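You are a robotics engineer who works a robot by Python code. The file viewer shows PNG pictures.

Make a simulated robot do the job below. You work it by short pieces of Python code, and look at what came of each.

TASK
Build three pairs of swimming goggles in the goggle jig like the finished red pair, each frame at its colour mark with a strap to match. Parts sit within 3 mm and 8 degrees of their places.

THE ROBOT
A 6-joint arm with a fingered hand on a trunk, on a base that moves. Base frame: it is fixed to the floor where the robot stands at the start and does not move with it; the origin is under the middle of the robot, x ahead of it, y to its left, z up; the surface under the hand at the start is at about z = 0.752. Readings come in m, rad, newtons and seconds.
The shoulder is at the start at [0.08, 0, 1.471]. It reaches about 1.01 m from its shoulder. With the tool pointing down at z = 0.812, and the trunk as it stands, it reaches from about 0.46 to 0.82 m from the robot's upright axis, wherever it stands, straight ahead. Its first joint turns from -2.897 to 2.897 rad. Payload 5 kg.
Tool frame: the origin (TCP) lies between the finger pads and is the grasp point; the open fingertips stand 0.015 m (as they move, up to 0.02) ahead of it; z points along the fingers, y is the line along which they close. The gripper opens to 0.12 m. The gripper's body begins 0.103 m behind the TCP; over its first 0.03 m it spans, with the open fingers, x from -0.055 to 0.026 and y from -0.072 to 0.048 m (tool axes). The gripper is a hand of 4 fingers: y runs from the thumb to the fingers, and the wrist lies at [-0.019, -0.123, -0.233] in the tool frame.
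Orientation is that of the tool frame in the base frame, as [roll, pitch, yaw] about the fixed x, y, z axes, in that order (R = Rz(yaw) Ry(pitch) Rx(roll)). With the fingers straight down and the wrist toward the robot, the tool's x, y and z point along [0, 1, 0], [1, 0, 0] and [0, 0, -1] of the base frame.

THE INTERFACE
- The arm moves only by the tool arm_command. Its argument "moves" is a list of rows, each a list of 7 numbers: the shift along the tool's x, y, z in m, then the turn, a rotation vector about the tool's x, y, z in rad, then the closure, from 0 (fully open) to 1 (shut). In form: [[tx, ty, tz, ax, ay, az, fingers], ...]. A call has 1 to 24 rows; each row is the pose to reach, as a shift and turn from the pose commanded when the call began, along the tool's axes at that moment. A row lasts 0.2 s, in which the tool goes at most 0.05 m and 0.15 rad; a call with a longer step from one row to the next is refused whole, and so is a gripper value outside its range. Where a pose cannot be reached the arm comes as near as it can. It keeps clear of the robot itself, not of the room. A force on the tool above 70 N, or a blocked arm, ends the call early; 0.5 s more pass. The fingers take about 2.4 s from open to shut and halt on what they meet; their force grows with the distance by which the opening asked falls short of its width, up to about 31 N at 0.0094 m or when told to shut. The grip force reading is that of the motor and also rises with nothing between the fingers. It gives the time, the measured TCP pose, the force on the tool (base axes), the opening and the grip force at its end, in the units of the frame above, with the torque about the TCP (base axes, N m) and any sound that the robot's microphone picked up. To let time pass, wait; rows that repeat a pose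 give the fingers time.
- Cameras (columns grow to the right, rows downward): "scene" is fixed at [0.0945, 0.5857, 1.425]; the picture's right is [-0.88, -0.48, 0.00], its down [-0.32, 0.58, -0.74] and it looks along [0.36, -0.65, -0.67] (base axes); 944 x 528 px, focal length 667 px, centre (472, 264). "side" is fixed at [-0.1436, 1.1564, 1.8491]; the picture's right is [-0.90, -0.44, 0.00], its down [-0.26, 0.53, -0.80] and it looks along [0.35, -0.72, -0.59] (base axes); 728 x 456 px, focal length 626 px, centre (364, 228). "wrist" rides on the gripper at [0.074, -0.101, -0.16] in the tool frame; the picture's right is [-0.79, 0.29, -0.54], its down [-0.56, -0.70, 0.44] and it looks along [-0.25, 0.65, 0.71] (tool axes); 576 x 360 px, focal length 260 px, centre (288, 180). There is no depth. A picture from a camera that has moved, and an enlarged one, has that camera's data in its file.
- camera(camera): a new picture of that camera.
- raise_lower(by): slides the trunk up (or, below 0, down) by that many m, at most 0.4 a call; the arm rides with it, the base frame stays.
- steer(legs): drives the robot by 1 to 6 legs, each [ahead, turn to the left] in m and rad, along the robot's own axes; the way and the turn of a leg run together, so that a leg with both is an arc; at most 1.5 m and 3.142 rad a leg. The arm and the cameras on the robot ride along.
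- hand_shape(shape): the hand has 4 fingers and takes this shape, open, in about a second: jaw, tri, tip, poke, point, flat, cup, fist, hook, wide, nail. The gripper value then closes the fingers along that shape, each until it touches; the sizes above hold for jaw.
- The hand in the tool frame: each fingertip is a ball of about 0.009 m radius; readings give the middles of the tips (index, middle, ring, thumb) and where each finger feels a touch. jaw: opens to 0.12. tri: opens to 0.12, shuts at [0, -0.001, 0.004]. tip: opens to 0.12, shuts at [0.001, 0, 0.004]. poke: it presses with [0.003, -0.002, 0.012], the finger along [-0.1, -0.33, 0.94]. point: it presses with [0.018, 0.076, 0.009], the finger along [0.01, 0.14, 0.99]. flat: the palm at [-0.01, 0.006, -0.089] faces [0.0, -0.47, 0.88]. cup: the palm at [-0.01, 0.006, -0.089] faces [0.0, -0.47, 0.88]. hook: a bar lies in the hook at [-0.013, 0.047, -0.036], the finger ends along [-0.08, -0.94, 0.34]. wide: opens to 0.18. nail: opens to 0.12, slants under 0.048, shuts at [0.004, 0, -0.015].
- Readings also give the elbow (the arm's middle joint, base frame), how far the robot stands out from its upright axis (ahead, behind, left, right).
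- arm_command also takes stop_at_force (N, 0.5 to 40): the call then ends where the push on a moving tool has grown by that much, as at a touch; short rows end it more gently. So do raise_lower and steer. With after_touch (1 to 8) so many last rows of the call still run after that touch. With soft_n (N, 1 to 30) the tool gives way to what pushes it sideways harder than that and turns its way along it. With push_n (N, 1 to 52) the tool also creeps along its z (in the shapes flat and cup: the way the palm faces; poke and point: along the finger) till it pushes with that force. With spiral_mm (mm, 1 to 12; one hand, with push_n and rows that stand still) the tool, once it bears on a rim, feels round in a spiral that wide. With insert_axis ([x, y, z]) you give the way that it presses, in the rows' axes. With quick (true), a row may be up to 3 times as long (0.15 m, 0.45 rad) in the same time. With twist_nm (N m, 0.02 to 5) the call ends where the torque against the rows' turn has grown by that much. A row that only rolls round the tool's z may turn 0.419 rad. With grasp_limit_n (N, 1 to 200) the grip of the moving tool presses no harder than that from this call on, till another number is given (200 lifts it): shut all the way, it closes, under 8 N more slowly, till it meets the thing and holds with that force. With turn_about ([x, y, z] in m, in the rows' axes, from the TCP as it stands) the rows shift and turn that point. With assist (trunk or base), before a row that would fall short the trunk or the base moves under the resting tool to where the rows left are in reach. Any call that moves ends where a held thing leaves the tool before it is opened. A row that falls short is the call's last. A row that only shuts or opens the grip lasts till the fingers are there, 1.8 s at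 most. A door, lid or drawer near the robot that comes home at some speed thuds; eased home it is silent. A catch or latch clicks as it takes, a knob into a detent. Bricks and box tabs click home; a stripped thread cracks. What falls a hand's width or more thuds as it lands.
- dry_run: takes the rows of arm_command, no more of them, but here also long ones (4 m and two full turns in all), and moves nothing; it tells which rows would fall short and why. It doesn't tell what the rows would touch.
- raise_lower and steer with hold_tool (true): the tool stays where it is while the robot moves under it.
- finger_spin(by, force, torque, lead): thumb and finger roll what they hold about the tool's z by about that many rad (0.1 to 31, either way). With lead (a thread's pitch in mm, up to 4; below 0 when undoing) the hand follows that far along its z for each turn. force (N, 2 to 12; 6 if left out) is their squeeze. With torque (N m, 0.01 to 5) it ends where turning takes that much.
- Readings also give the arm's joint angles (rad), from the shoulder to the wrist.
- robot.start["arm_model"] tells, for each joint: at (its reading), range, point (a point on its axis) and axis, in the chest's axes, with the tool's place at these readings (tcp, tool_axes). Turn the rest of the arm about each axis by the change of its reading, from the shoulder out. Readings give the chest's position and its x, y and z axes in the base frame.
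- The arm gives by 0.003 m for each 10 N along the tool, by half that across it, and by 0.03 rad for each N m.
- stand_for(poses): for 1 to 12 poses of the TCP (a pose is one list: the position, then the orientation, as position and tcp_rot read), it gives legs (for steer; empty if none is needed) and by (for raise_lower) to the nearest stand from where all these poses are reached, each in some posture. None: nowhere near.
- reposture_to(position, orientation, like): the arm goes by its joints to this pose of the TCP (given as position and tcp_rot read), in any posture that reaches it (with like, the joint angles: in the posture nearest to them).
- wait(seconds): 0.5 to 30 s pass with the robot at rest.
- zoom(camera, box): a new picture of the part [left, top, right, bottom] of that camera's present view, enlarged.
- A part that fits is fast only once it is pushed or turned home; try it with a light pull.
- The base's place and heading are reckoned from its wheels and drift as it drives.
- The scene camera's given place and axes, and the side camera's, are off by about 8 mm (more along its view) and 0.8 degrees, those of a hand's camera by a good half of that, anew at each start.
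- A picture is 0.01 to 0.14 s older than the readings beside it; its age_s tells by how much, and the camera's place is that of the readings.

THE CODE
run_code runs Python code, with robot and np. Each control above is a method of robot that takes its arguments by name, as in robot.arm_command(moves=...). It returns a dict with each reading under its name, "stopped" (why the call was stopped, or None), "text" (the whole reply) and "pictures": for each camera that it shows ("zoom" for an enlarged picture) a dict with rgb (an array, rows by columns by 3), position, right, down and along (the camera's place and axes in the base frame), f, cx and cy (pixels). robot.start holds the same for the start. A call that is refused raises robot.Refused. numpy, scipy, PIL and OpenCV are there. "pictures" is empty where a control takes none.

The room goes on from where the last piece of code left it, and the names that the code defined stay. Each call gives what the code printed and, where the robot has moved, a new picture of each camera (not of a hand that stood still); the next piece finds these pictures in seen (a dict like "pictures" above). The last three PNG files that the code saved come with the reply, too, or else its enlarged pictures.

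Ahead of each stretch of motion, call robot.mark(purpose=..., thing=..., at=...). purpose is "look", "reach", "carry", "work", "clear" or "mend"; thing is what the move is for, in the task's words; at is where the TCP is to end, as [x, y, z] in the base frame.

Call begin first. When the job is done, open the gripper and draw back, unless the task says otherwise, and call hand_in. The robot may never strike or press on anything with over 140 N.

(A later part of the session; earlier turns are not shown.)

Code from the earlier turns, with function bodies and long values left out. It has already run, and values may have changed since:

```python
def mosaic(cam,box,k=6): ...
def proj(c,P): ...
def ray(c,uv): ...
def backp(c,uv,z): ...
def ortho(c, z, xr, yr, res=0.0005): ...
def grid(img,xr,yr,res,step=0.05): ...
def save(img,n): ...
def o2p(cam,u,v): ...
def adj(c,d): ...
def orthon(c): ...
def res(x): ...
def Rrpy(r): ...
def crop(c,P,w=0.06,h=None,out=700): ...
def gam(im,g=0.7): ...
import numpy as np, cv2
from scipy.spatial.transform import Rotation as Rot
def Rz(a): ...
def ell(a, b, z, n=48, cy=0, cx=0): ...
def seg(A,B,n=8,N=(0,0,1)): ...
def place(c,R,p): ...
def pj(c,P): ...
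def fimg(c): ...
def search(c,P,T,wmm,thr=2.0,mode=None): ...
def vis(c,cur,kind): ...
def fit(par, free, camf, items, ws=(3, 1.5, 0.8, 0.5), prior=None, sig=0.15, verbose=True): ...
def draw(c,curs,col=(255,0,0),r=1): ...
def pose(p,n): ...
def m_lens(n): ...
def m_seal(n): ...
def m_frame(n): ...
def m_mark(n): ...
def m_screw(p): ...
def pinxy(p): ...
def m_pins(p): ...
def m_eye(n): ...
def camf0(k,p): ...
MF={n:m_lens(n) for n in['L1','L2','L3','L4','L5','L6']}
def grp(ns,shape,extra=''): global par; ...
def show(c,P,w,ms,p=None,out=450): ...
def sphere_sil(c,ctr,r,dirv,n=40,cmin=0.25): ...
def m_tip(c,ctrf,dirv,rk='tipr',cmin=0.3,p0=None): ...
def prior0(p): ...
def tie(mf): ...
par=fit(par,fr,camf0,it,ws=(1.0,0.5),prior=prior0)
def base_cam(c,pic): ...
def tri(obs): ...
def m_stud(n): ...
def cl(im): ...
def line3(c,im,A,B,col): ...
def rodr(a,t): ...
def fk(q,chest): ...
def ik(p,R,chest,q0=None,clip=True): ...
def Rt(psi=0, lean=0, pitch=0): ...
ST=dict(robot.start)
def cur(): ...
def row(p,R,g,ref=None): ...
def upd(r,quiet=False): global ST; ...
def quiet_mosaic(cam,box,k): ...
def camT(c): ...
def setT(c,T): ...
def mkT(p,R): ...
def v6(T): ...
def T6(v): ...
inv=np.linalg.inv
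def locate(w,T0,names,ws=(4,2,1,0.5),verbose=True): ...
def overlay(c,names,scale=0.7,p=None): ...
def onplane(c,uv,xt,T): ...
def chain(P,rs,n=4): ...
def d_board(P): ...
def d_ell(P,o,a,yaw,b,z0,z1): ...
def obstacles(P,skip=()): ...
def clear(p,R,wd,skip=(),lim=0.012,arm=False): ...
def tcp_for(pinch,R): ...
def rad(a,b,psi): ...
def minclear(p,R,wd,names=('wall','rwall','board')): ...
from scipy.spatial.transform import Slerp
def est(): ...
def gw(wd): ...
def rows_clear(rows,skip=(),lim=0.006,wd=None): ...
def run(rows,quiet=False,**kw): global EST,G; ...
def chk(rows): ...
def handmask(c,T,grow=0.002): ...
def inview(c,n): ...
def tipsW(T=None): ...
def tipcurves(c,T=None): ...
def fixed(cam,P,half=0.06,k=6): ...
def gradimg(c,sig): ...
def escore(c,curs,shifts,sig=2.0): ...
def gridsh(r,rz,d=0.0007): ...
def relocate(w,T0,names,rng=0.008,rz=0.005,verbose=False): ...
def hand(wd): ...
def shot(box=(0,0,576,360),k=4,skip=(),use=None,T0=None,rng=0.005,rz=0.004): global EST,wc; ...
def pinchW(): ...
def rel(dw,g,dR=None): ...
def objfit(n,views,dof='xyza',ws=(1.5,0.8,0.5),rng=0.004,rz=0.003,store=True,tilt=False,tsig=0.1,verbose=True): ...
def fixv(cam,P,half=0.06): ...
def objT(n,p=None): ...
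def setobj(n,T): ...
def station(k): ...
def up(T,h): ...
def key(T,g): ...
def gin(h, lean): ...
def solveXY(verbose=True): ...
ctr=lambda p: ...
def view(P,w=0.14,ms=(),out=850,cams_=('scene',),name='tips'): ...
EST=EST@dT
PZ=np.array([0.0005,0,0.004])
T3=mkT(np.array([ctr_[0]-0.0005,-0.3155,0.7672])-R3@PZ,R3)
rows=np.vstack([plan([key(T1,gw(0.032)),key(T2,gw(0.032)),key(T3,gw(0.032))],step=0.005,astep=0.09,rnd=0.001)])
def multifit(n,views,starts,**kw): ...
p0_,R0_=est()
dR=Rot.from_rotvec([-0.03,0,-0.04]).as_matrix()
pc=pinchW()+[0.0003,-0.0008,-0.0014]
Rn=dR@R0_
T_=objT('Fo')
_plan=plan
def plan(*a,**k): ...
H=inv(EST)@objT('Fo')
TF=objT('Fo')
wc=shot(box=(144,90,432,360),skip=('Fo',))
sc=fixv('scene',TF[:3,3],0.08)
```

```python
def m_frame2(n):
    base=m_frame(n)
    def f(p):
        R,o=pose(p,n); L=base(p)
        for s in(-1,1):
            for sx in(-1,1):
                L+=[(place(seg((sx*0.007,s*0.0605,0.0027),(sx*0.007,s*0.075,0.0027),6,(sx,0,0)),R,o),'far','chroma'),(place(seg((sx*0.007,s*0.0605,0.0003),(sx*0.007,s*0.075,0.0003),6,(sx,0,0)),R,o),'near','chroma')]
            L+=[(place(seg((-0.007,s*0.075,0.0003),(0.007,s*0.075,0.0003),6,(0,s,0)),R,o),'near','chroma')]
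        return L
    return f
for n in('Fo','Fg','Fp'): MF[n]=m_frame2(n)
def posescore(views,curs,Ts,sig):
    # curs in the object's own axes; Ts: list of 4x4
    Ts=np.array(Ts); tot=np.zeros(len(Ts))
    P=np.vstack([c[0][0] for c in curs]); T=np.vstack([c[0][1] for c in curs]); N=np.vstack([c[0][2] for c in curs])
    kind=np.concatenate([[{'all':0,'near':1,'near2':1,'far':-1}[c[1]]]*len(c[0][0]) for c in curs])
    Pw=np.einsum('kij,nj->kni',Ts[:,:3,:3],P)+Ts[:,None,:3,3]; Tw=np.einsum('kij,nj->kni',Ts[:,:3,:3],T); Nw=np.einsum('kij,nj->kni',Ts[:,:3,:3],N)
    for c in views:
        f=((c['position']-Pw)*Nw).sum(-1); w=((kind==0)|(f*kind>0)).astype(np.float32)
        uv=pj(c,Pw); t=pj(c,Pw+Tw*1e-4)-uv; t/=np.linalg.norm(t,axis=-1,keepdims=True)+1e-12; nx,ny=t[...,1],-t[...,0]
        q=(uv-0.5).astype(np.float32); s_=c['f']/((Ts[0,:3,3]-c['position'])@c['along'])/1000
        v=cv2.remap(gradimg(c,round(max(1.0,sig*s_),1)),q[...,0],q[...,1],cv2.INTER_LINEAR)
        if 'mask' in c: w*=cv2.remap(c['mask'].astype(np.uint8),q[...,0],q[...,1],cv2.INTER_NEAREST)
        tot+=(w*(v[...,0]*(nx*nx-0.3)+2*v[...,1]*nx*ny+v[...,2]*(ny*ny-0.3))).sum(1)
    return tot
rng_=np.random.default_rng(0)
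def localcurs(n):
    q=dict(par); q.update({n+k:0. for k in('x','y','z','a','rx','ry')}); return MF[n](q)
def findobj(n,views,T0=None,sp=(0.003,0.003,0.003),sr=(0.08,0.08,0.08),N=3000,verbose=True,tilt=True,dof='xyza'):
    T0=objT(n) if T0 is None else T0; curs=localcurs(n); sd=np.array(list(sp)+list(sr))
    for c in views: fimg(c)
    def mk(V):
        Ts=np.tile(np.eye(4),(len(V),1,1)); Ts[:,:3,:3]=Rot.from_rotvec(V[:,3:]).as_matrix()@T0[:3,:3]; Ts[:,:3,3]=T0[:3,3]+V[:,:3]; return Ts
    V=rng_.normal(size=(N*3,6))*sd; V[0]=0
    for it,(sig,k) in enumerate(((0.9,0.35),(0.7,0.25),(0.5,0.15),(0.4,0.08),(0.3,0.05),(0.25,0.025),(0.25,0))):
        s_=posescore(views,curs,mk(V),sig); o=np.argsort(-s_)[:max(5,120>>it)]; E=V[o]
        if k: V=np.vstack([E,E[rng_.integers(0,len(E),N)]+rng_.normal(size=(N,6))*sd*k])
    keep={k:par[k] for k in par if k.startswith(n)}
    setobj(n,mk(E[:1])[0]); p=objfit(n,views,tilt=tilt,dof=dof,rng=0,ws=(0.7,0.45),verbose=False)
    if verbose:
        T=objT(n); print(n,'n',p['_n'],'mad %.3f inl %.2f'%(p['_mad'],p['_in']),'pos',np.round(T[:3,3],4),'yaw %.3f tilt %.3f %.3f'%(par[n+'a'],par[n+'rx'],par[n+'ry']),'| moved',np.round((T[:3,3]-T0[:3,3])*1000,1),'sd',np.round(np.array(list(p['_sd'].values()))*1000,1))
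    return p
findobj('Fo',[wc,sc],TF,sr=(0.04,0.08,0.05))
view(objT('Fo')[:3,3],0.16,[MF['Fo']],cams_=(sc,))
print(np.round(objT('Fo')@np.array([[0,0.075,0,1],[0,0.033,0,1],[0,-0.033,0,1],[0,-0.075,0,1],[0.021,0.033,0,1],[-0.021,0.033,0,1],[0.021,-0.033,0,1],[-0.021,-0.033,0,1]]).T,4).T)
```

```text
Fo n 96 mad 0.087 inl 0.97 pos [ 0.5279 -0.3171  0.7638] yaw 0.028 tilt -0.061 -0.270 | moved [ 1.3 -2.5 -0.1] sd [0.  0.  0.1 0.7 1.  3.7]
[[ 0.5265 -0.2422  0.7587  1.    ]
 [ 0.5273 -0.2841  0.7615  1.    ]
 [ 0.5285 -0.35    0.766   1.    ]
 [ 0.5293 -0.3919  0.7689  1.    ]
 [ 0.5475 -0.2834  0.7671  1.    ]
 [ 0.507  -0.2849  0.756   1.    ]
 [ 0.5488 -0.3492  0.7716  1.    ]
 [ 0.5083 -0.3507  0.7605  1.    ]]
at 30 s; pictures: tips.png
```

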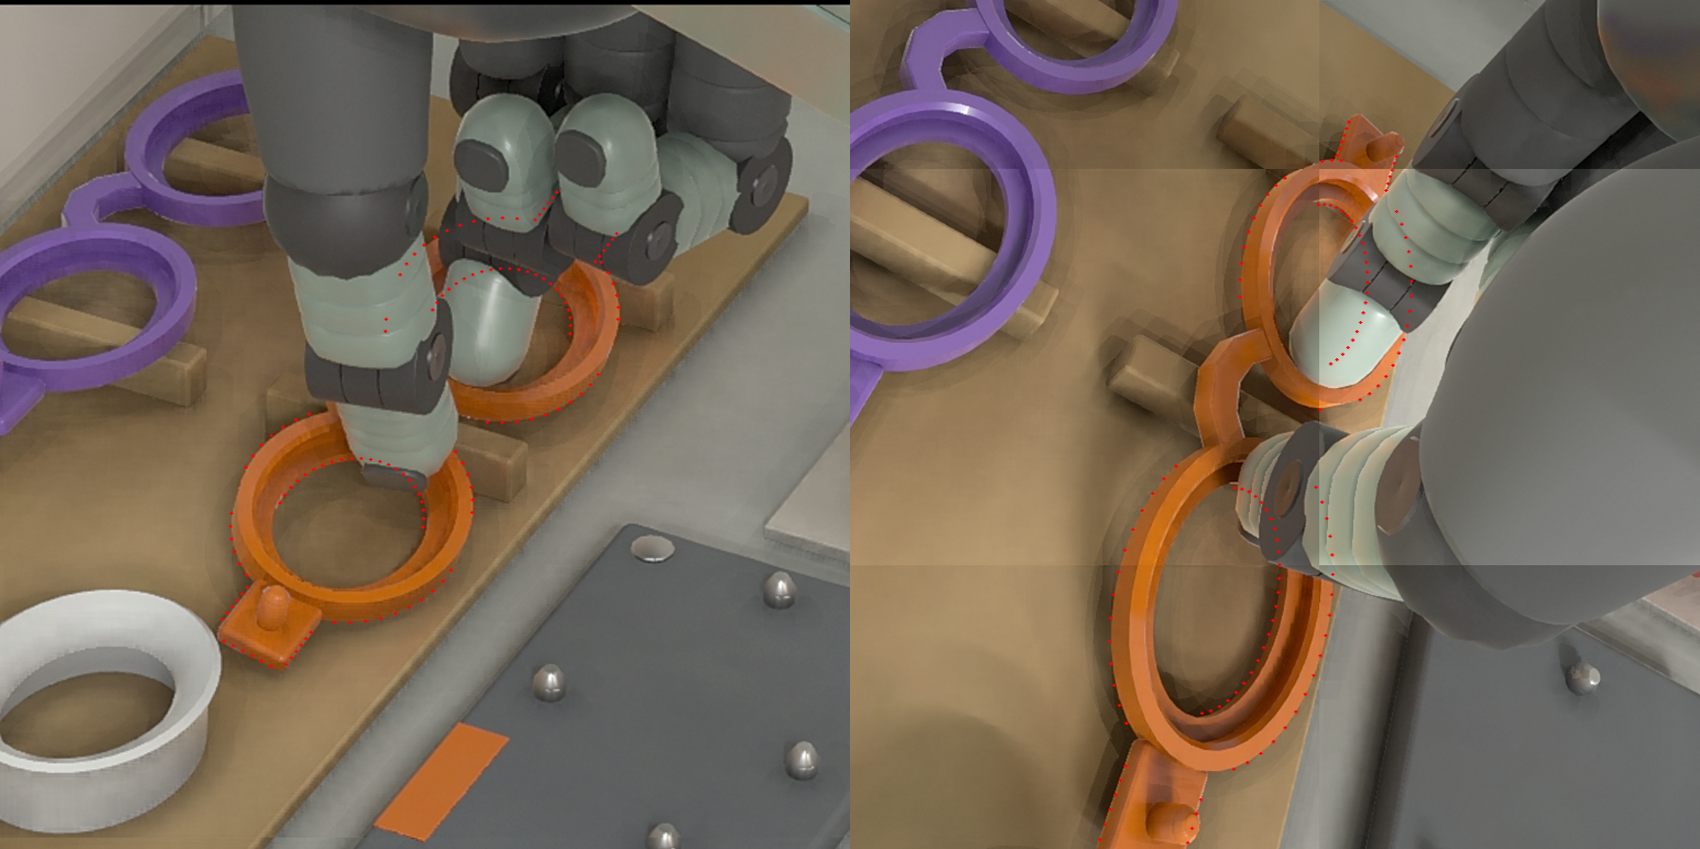

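```python
par['ztray']=0.7558
TF=objT('Fo')
Rg=TF[:3,:3]@Rt(-15,0,-2)
Tc=np.array([0.4945,-0.3410,0.7632])
Tg=mkT(Tc-Rg@[0,-0.0345,0.003],Rg)
print('index in frame axes',np.round((inv(TF)@Tg@[0.001,0.034,0.0045,1])[:3]*1000,1),'thumb',np.round((inv(TF)@np.append(Tc,1))[:3]*1000,1))
Th=Tg.copy(); Th[:3,3]+=TF[:3,2]*0.018
G=gw(0.016)
rows=plan([key(up(EST,0.016),gw(0.024)),key(up(Th,0.008),gw(0.048)),key(Th,gw(0.048))],step=0.015,astep=0.135,rnd=0.004); print(len(rows)); rows_clear(rows,lim=0.008)
if chk(rows):
    robot.mark(purpose='mend',thing='orange frame',at=list(Tg[:3,3]))
    r=run(rows)
    wc=shot(box=(0,0,432,360),skip=('Fo',),rng=0.006)
    sc=fixv('scene',TF[:3,3],0.08)
    findobj('Fo',[wc,sc],TF,sp=(0.001,0.001,0.001),sr=(0.02,0.03,0.02))
    view(objT('Fo')[:3,3],0.16,[MF['Fo']]+tipcurves(wc),cams_=(sc,))
```

```text
index in frame axes [ 33.1 -39.9   3. ] thumb [-33.2 -23.2   6.9]
14
  row 1 / 14 Fo/idx:1.9
t 33.3 p [0.5174, -0.3473, 0.7884] rot [2.901, 0.0, 1.336] F [0.3, -0.7, -0.2] T [-0.03, 0.03, 0.04] w 0.0473 ff 0.0 stop None
    fingertips: [[-0.0002, 0.0326, 0.0045], [-0.0121, -0.0042, -0.0565], [-0.033, -0.0075, -0.0658], [-0.0005, -0.0332, 0.0029]]
    joints allow a turn about the tool's z of: [2.618, -1.396]
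shot n 233 mad 0.067 inl 0.97 sd [0.1 0.1 0.1 0.4 0.6 0.4] | vs reading [ 2.8 -0.1  2.4] [-1.6 -1.4 -1.6] | vs expected [-1.3  0.2 -0.9] [-3.9  0.3 -3.3]
Fo n 138 mad 0.090 inl 0.93 pos [ 0.5279 -0.3173  0.7636] yaw 0.028 tilt -0.064 -0.266 | moved [ 0.  -0.3 -0.2] sd [0.1 0.1 0.1 0.8 1.  3.5]
at 33 s; pictures: scene, wrist, side, tips.png
```

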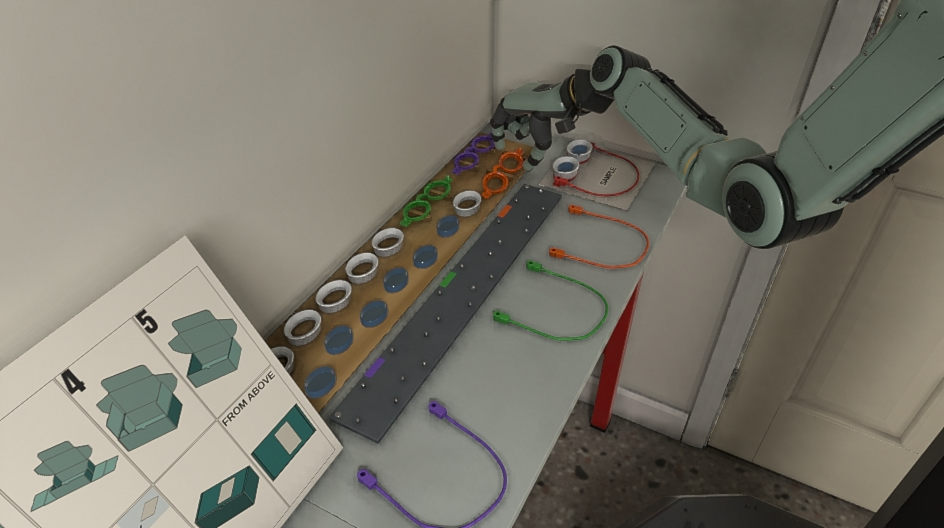

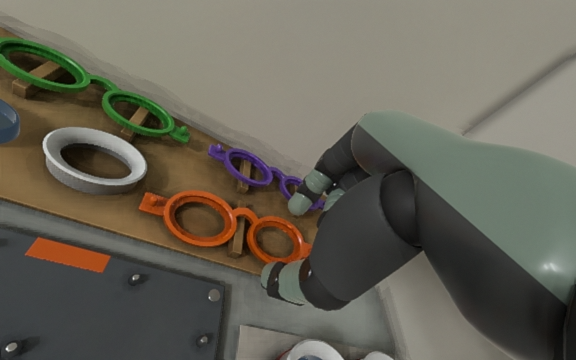

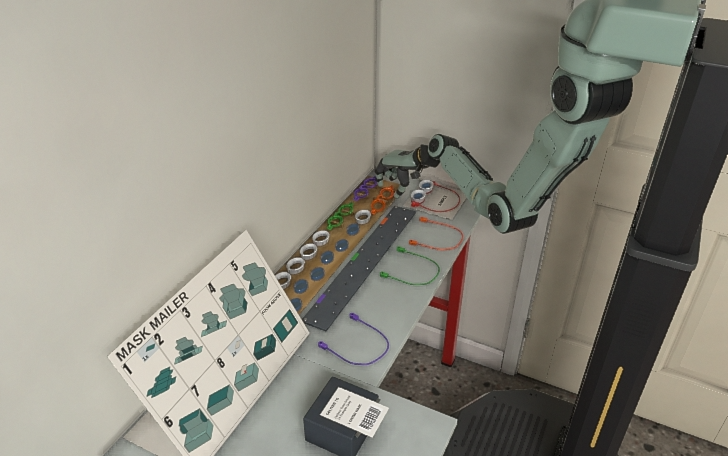

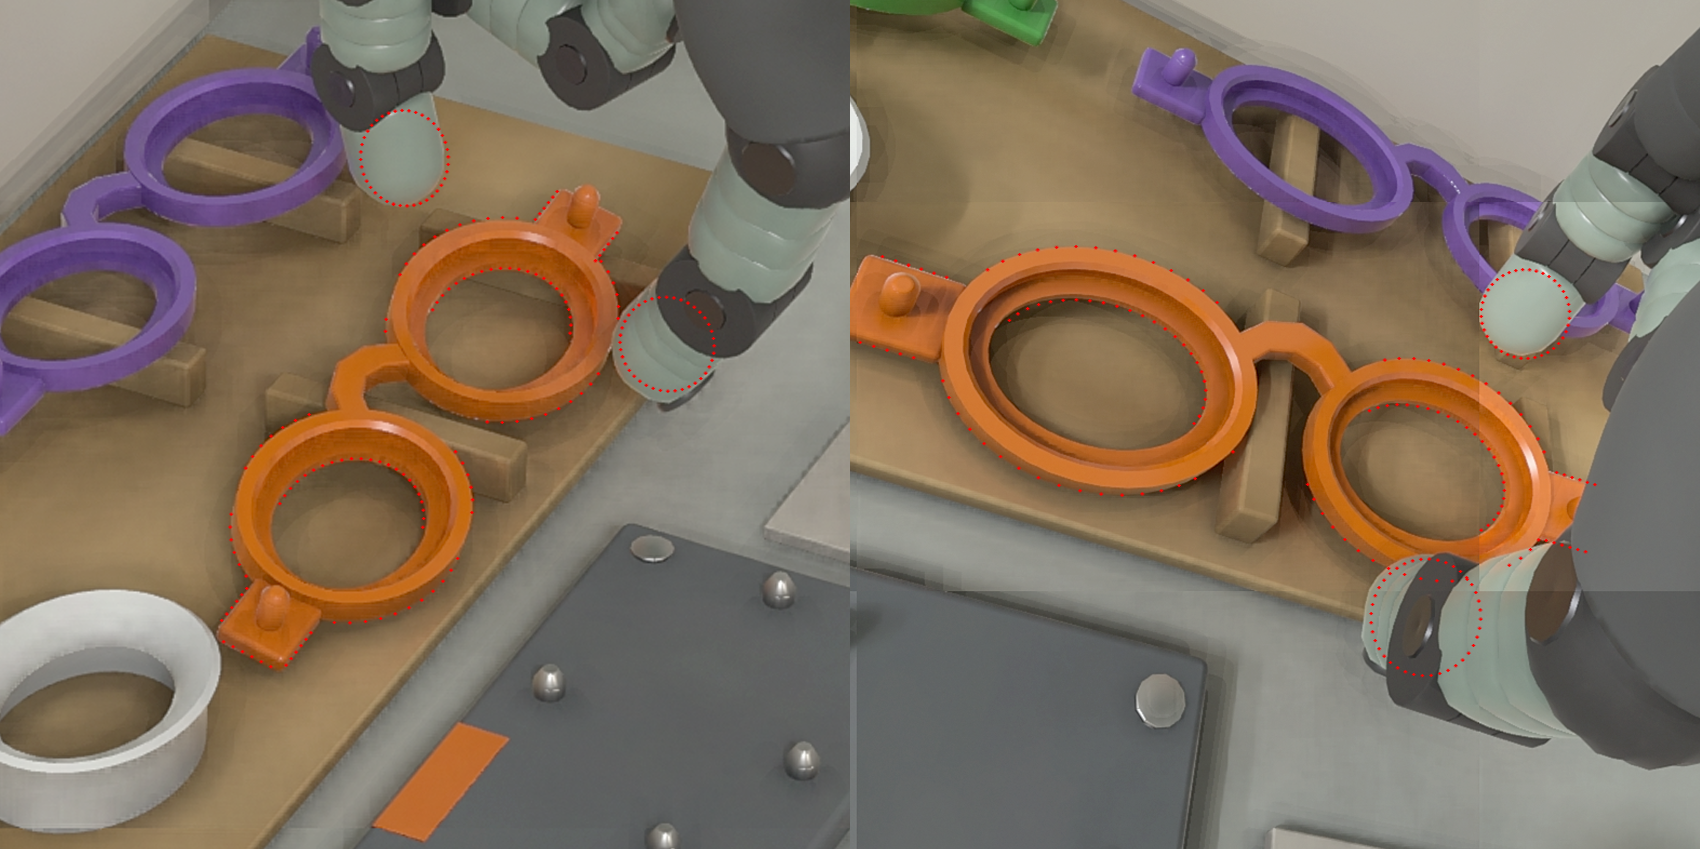

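```python
Tc=np.array([0.4948,-0.3412,0.7630])
Tg=mkT(Tc-Rg@[-0.0005,-0.0332,0.003],Rg)
mid=Tg.copy(); mid[:3,3]+=TF[:3,2]*0.009
rows=plan([key(mid,G),key(Tg,G)],step=0.005,rnd=0.002)
r=run(rows,stop_at_force=3)
r=run([[0,-0.0015,0,0,0,0,gw(0.044)],[0,-0.003,0,0,0,0,1.0]],grasp_limit_n=8)
wc=shot(box=(0,0,432,360),skip=('Fo',))
sc=fixv('scene',TF[:3,3],0.08)
findobj('Fo',[wc,sc],TF,sp=(0.003,0.002,0.001),sr=(0.03,0.05,0.05))
def inobj(n):
    Ti=inv(objT(n))@EST; ft=np.array(ST['fingertips'])[[0,3]]
    print(' tips in',n,np.round((ft@Ti[:3,:3].T+Ti[:3,3])*1000,1).tolist(),end='')
    for t in (ST.get('touch') or []):
        if isinstance(t,(list,tuple)): print(' touch',np.round((Ti[:3,:3]@t+Ti[:3,3])*1000,1),end='')
    print()
inobj('Fo'); print(ST.get('touch'))
view(objT('Fo')[:3,3],0.16,[MF['Fo']]+tipcurves(wc),cams_=(sc,))
```

```text
t 35.3 p [0.5235, -0.3483, 0.7728] rot [2.903, 0.0, 1.345] F [0.7, 0.8, 0.9] T [0.0, -0.02, -0.02] w 0.0474 ff 0.0 stop stopped in row 6: the force on the tool changed by as much as was asked; the commanded pose now lies on the row's line, as far along as the tool got
    fingertips: [[-0.0002, 0.0326, 0.0045], [-0.0121, -0.0042, -0.0565], [-0.033, -0.0075, -0.0658], [-0.0005, -0.0332, 0.0029]]
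    touch: [-, -, -, [0.0041, -0.0381, 0.0151]]
    joints allow a turn about the tool's z of: [2.443, -1.222]
    stopped in row 6: the force on the tool changed by as much as was asked; the commanded pose now lies on the row's line, as far along as the tool got
t 36.2 p [0.5216, -0.3473, 0.7728] rot [2.901, 0.0, 1.345] F [-0.2, 0.5, -0.4] T [-0.03, 0.0, 0.01] w 0.0420 ff 8.4 stop None
    fingertips: [[0.0009, 0.0276, 0.004], [-0.0111, -0.004, -0.0624], [-0.0328, -0.0079, -0.0711], [0.0002, -0.0273, 0.0031]]
    touch: [[0.001, 0.0205, 0.0046], -, -, [0.001, -0.0198, 0.0034]]
    joints allow a turn about the tool's z of: [2.443, -1.222]
shot n 231 mad 0.052 inl 0.99 sd [0.1 0.1 0.1 0.4 0.5 0.4] | vs reading [ 1.3 -0.5  1.7] [-1.6 -1.3 -2.7] | vs expected [-0.6 -0.2  0. ] [-0.1  0.1  7.9]
Fo n 135 mad 0.074 inl 0.95 pos [ 0.5267 -0.316   0.7638] yaw -0.007 tilt -0.081 -0.247 | moved [-1.2  1.1  0. ] sd [0.1 0.1 0.1 0.8 1.  3.4]
 tips in Fo [[25.9, -37.8, 4.3], [-27.7, -26.3, 6.1]] touch [ 19.  -36.1   3.8] touch [-20.3 -27.2   5.7]
[[0.001, 0.0205, 0.0046], None, None, [0.001, -0.0198, 0.0034]]
at 36 s; pictures: scene, wrist, side, tips.png
```

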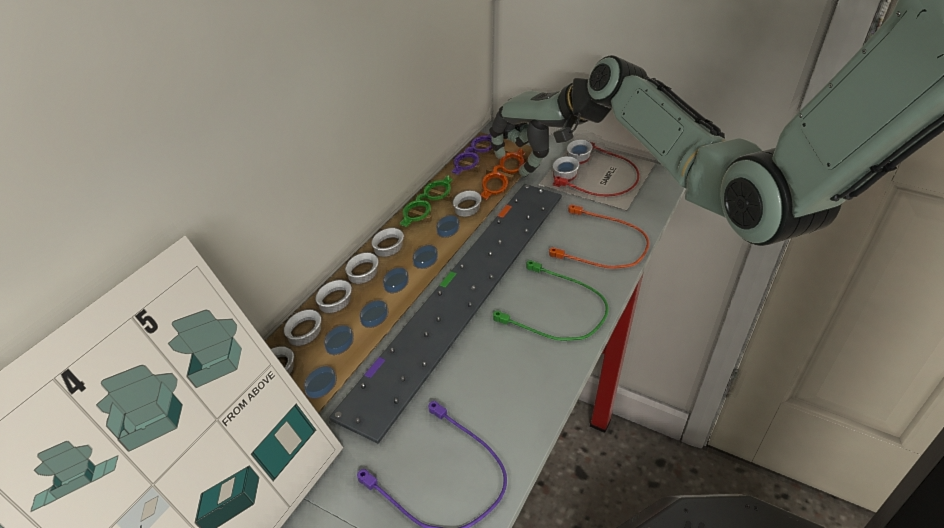

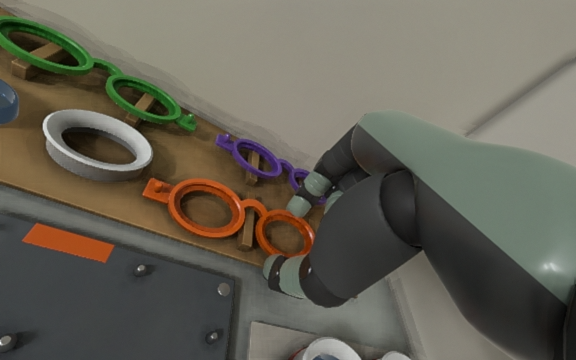

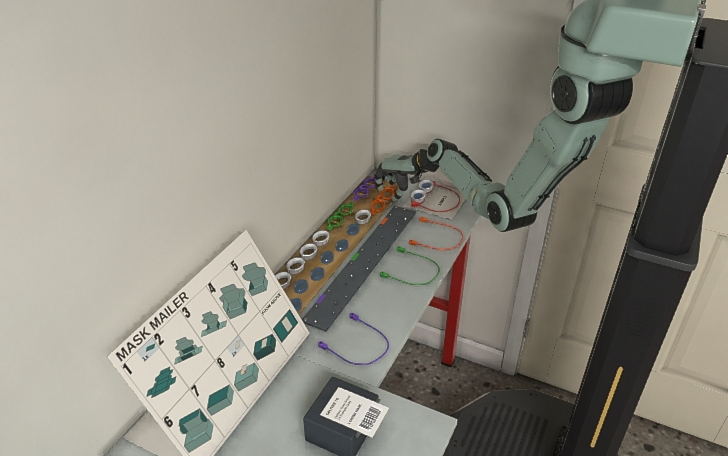

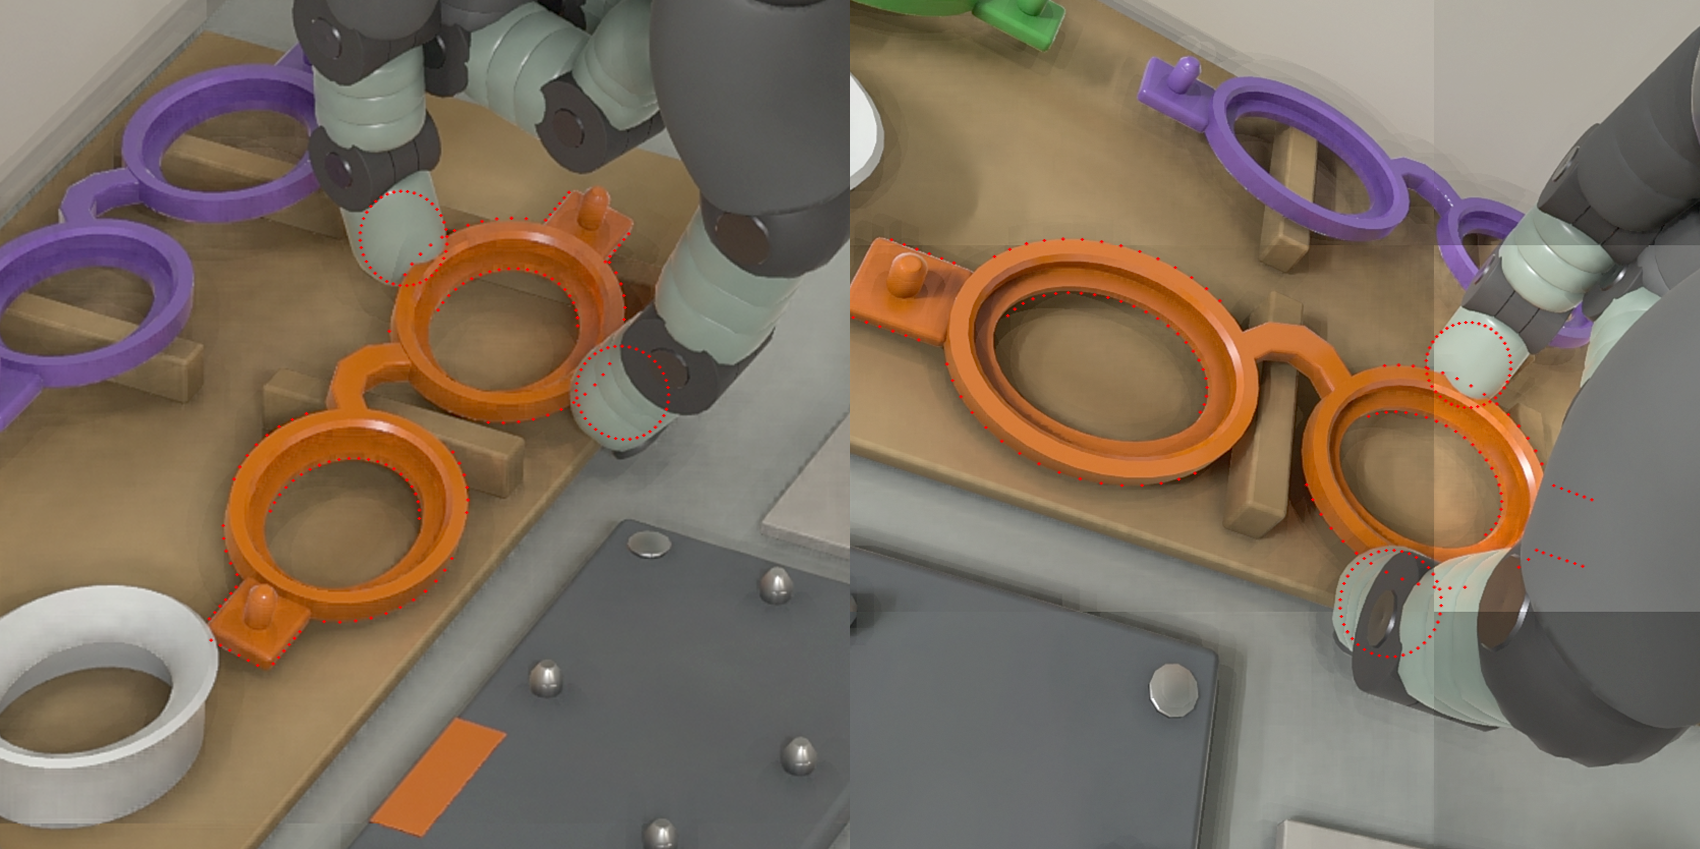

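```python
H=inv(EST)@objT('Fo'); TF=objT('Fo')
robot.mark(purpose='carry',thing='orange frame',at=list((up(station('o'),0.006)@inv(H))[:3,3]))
r=run([rel([0,0,z],1.0) for z in(0.003,0.008,0.013,0.016)])
wc=shot(box=(0,0,432,360),skip=('Fo',))
sc=fixv('scene',TF[:3,3],0.08)
findobj('Fo',[wc,sc],EST@H,sp=(0.002,0.002,0.004),sr=(0.1,0.05,0.05))
inobj('Fo')
view(objT('Fo')[:3,3],0.16,[MF['Fo']]+tipcurves(wc),cams_=(sc,))
```

```text
t 37.3 p [0.5198, -0.348, 0.7902] rot [2.901, 0.001, 1.344] F [0.2, 0.0, -0.7] T [0.01, 0.01, -0.03] w 0.0374 ff 7.9 stop None
    fingertips: [[0.0002, 0.0273, 0.0049], [-0.0111, -0.003, -0.069], [-0.0329, -0.0056, -0.0774], [0.0002, -0.0273, 0.0031]]
    touch: [[0.0001, 0.0212, 0.0047], -, -, [-0.0002, -0.0202, 0.0045]]
    joints allow a turn about the tool's z of: [2.618, -1.396]
shot n 220 mad 0.059 inl 0.97 sd [0.1 0.1 0.1 0.4 0.6 0.4] | vs reading [ 2.3 -0.7  1.4] [-1.7 -2.  -2.4] | vs expected [-0.8 -0.8  1.1] [-1.  -0.5 -0.7]
Fo n 104 mad 0.095 inl 0.94 pos [ 0.5268 -0.3182  0.7772] yaw -0.012 tilt -0.151 -0.238 | moved [ 0.9 -1.4 -3.7] sd [0.1 0.1 0.1 1.  1.1 4.1]
 tips in Fo [[25.3, -37.8, 4.9], [-27.9, -25.7, 8.0]] touch [ 19.4 -36.6   5.3] touch [-21.  -27.6   6.4]
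at 37 s; pictures: scene, wrist, side, tips.png
```

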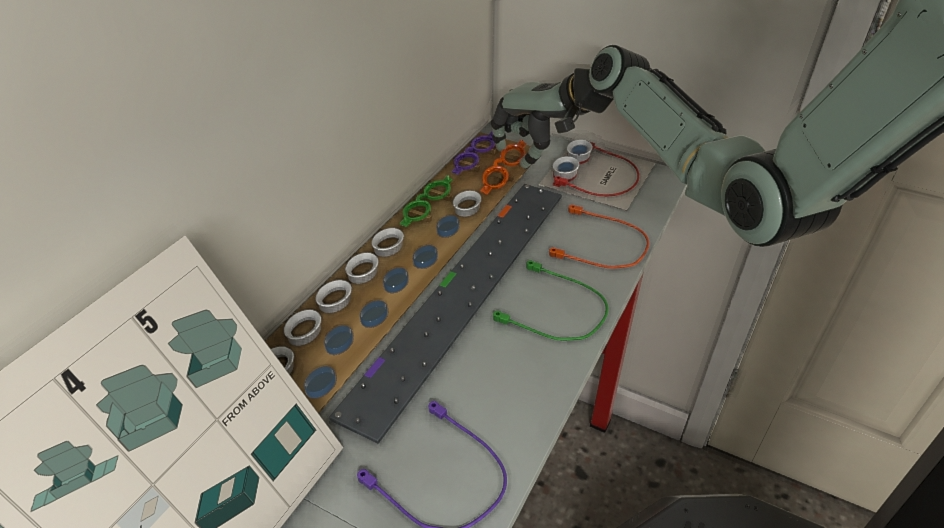

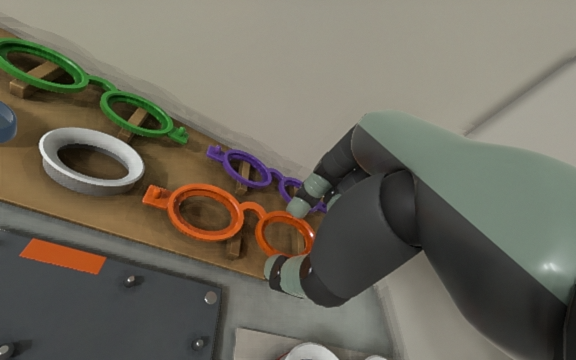

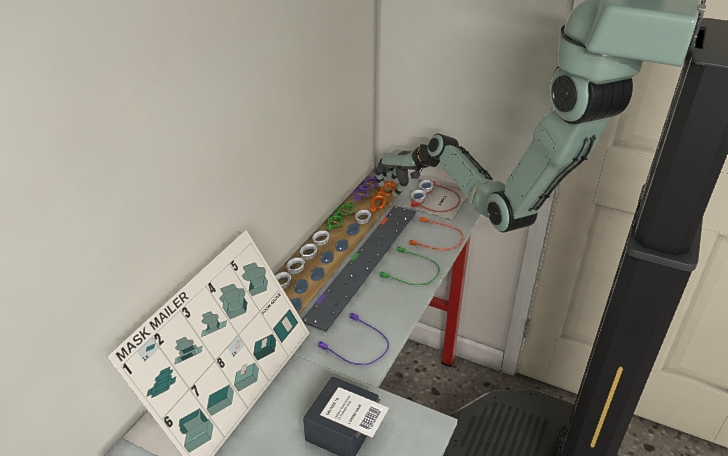

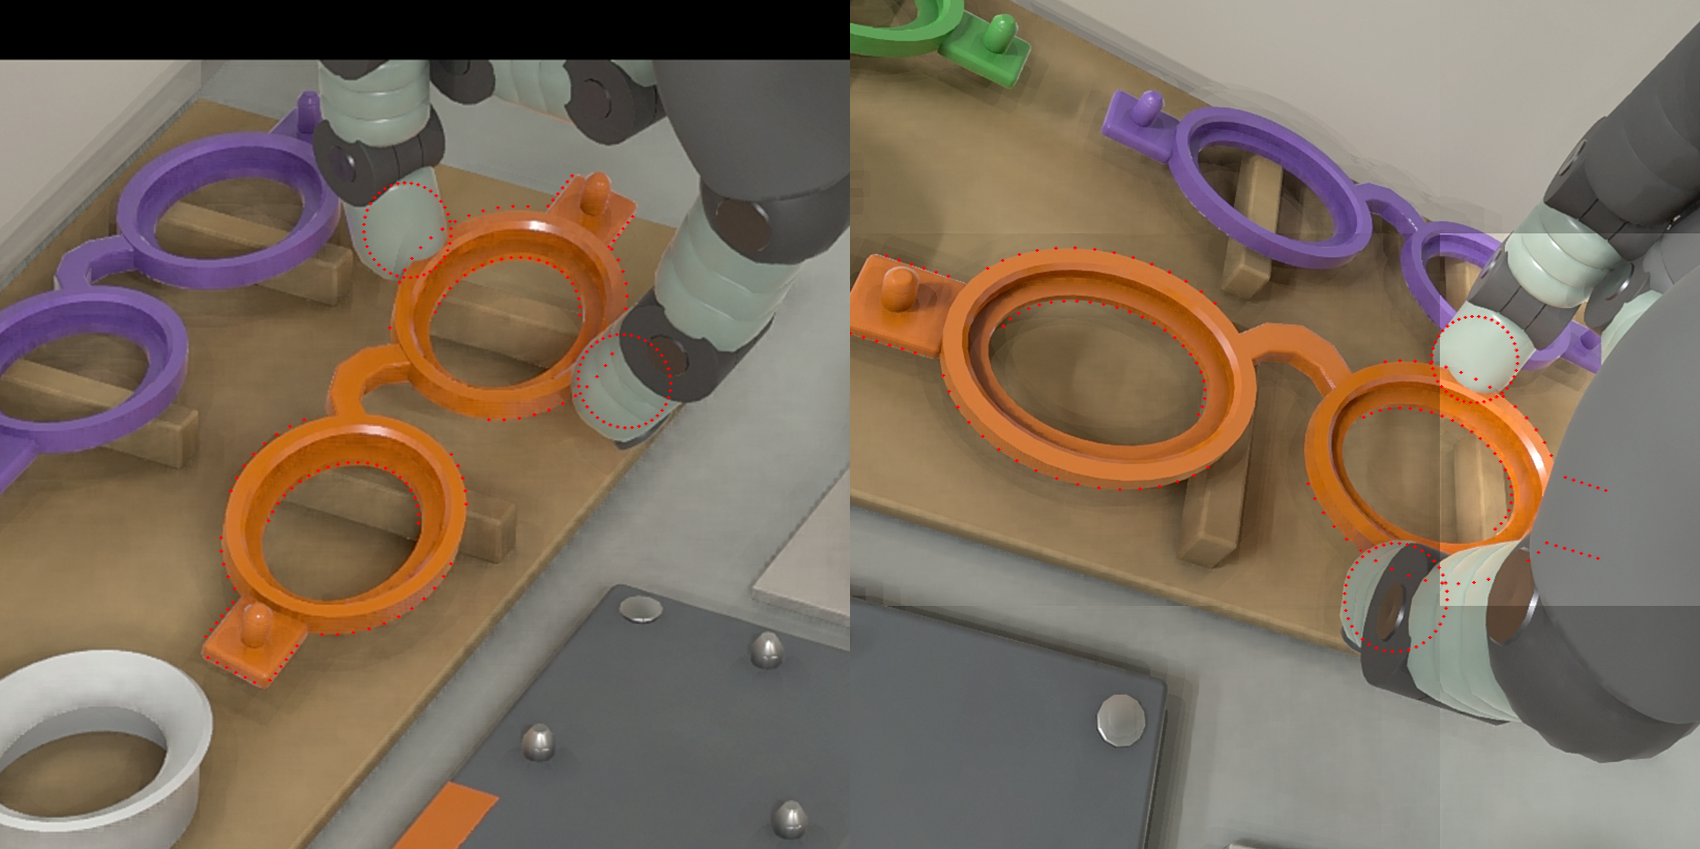

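```python
H=inv(EST)@objT('Fo')
def about(T,pt,rv):
    Rr=Rot.from_rotvec(rv).as_matrix(); return mkT(pt+Rr@(T[:3,3]-pt),Rr@T[:3,:3])
Fh=up(station('o'),0.013); Fh=about(Fh,(Fh@[0,-0.033,0,1])[:3],[0.05,0,0])
Tt=Fh@inv(H)
m=Tt.copy(); m[:3,3]=0.5*(EST[:3,3]+Tt[:3,3])+[-0.008,-0.008,0.012]
m[:3,:3]=Slerp([0,1],Rot.from_matrix([EST[:3,:3],Tt[:3,:3]]))(0.7).as_matrix()
rows=plan([key(m,1),key(Tt,1)],step=0.033,rnd=0.02); print(len(rows)); rows_clear(rows,skip=('Fo',),wd=0.04)
if chk(rows):
    r=run(rows)
    wc=shot(box=(0,0,432,360),skip=('Fo',))
    sc=fixv('scene',Fh[:3,3],0.09)
    findobj('Fo',[wc,sc],EST@H,sp=(0.002,0.002,0.004),sr=(0.1,0.05,0.04))
    inobj('Fo')
    print('in station axes',np.round(v6(inv(station('o'))@objT('Fo'))*1000,1))
    view(objT('Fo')[:3,3],0.17,[MF['Fo'],MF['P']],cams_=(sc,))
```

```text
6
  row 6 / 6 pins/idx:4.9
t 38.9 p [0.4443, -0.2557, 0.7791] rot [-3.107, -0.142, 1.35] F [0.5, 0.5, -0.6] T [-0.01, -0.01, -0.04] w 0.0374 ff 8.7 stop None
    fingertips: [[0.0002, 0.0273, 0.0049], [-0.0111, -0.003, -0.069], [-0.0329, -0.0056, -0.0774], [0.0002, -0.0273, 0.0031]]
    touch: [[0.0002, 0.0215, 0.0047], -, -, [0.0003, -0.0201, 0.0036]]
    joints allow a turn about the tool's z of: [2.793, -1.745]
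shot n 432 mad 0.077 inl 0.96 sd [0.1 0.1 0.1 0.2 0.3 0.1] | vs reading [ 2.4 -0.2  2.8] [-5.1 -2.7 -4.9] | vs expected [-0.2  0.8 -0.9] [-1.4 -4.2  1.4]
Fo n 137 mad 0.069 inl 0.94 pos [ 0.4471 -0.2229  0.774 ] yaw 0.009 tilt 0.041 0.016 | moved [-0.8  0.1  1. ] sd [0.  0.  0.1 0.8 1.1 2.7]
 tips in Fo [[25.8, -38.1, 4.2], [-27.3, -25.8, 6.3]] touch [ 20.2 -36.8   4.4] touch [-20.3 -27.3   5.8]
in station axes [-1.   0.9 14.7 41.  15.4  6.6]
at 39 s; pictures: scene, wrist, side, tips.png
```

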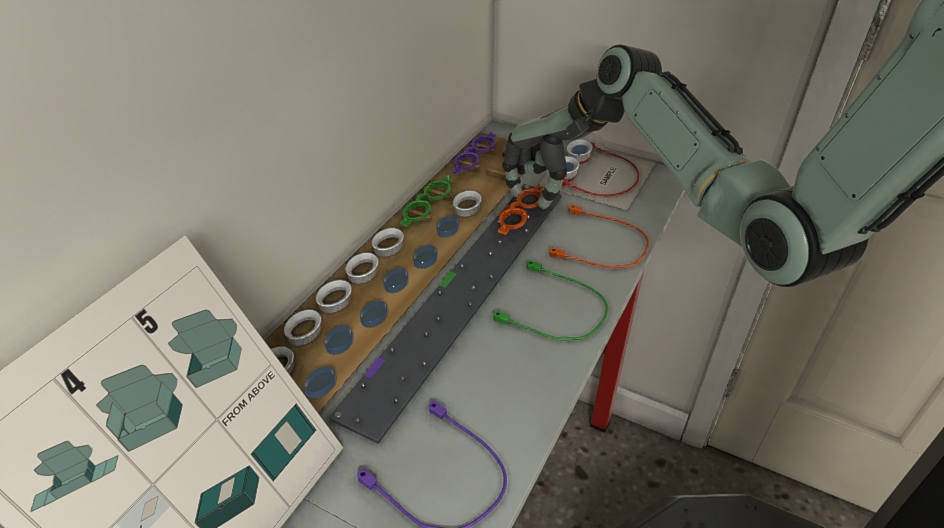

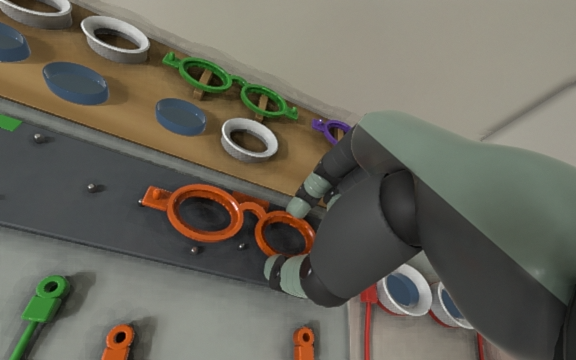

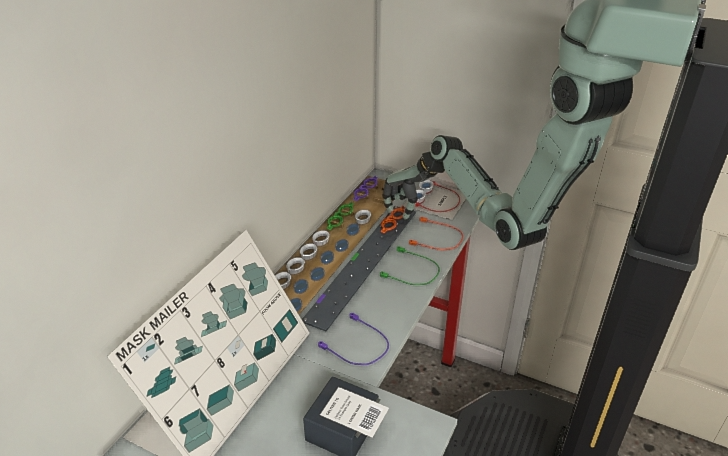

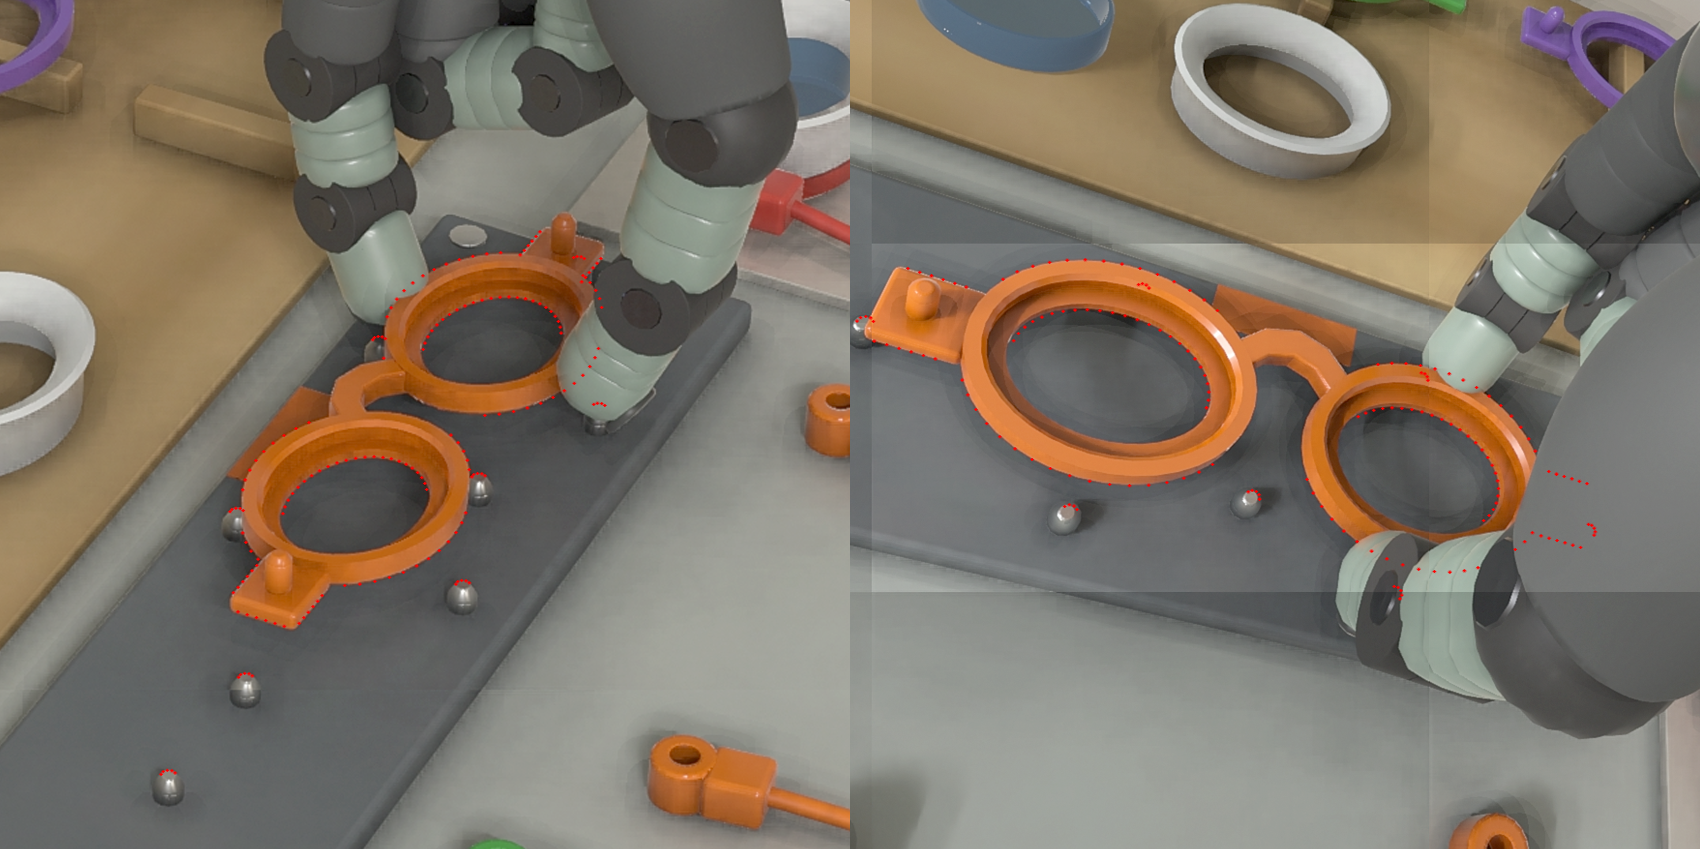

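```python
H=inv(EST)@objT('Fo')
Ft=station('o')@T6(np.array([0,0,0.0048,-0.06,0,0]))
Tt=Ft@inv(H); m=up(Tt,0.004)
rows=plan([key(m,1),key(Tt,1)],step=0.004,astep=0.05,rnd=0.001); print(len(rows))
r=run(rows,stop_at_force=3)
wc=shot(box=(0,0,432,360),skip=('Fo',))
sc=fixv('scene',Ft[:3,3],0.09)
findobj('Fo',[wc,sc],EST@H,sp=(0.001,0.001,0.002),sr=(0.03,0.03,0.02))
print('in station axes',np.round(v6(inv(station('o'))@objT('Fo'))*1000,1))
view(objT('Fo')[:3,3],0.17,[MF['Fo'],MF['P']],cams_=(sc,))
```

```text
5
t 40.3 p [0.4445, -0.2547, 0.7746] rot [3.14, -0.052, 1.344] F [-0.2, -0.7, 1.0] T [-0.02, -0.01, -0.02] w 0.0367 ff 8.0 stop None
    fingertips: [[0.0009, 0.0272, 0.0048], [-0.0112, -0.0024, -0.0693], [-0.0335, -0.0046, -0.0779], [0.0002, -0.0273, 0.0031]]
    touch: [[0.0014, 0.0211, 0.0057], -, -, [0.0006, -0.0214, 0.0046]]
    joints allow a turn about the tool's z of: [2.967, -2.094]
shot n 406 mad 0.063 inl 0.97 sd [0.1 0.1 0.1 0.2 0.2 0.2] | vs reading [ 2.9 -0.5  1.7] [-5.3 -1.9 -3.7] | vs expected [-0.   0.5  1. ] [ 5.   1.8 -2.3]
Fo n 137 mad 0.077 inl 0.97 pos [ 0.4477 -0.2228  0.765 ] yaw 0.009 tilt -0.060 -0.006 | moved [-0.5  0.4 -0.3] sd [0.  0.1 0.1 0.8 1.1 3.4]
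in station axes [ -0.4   1.    5.7 -59.7  -5.6   5.9]
at 40 s; pictures: scene, wrist, side, tips.png
```

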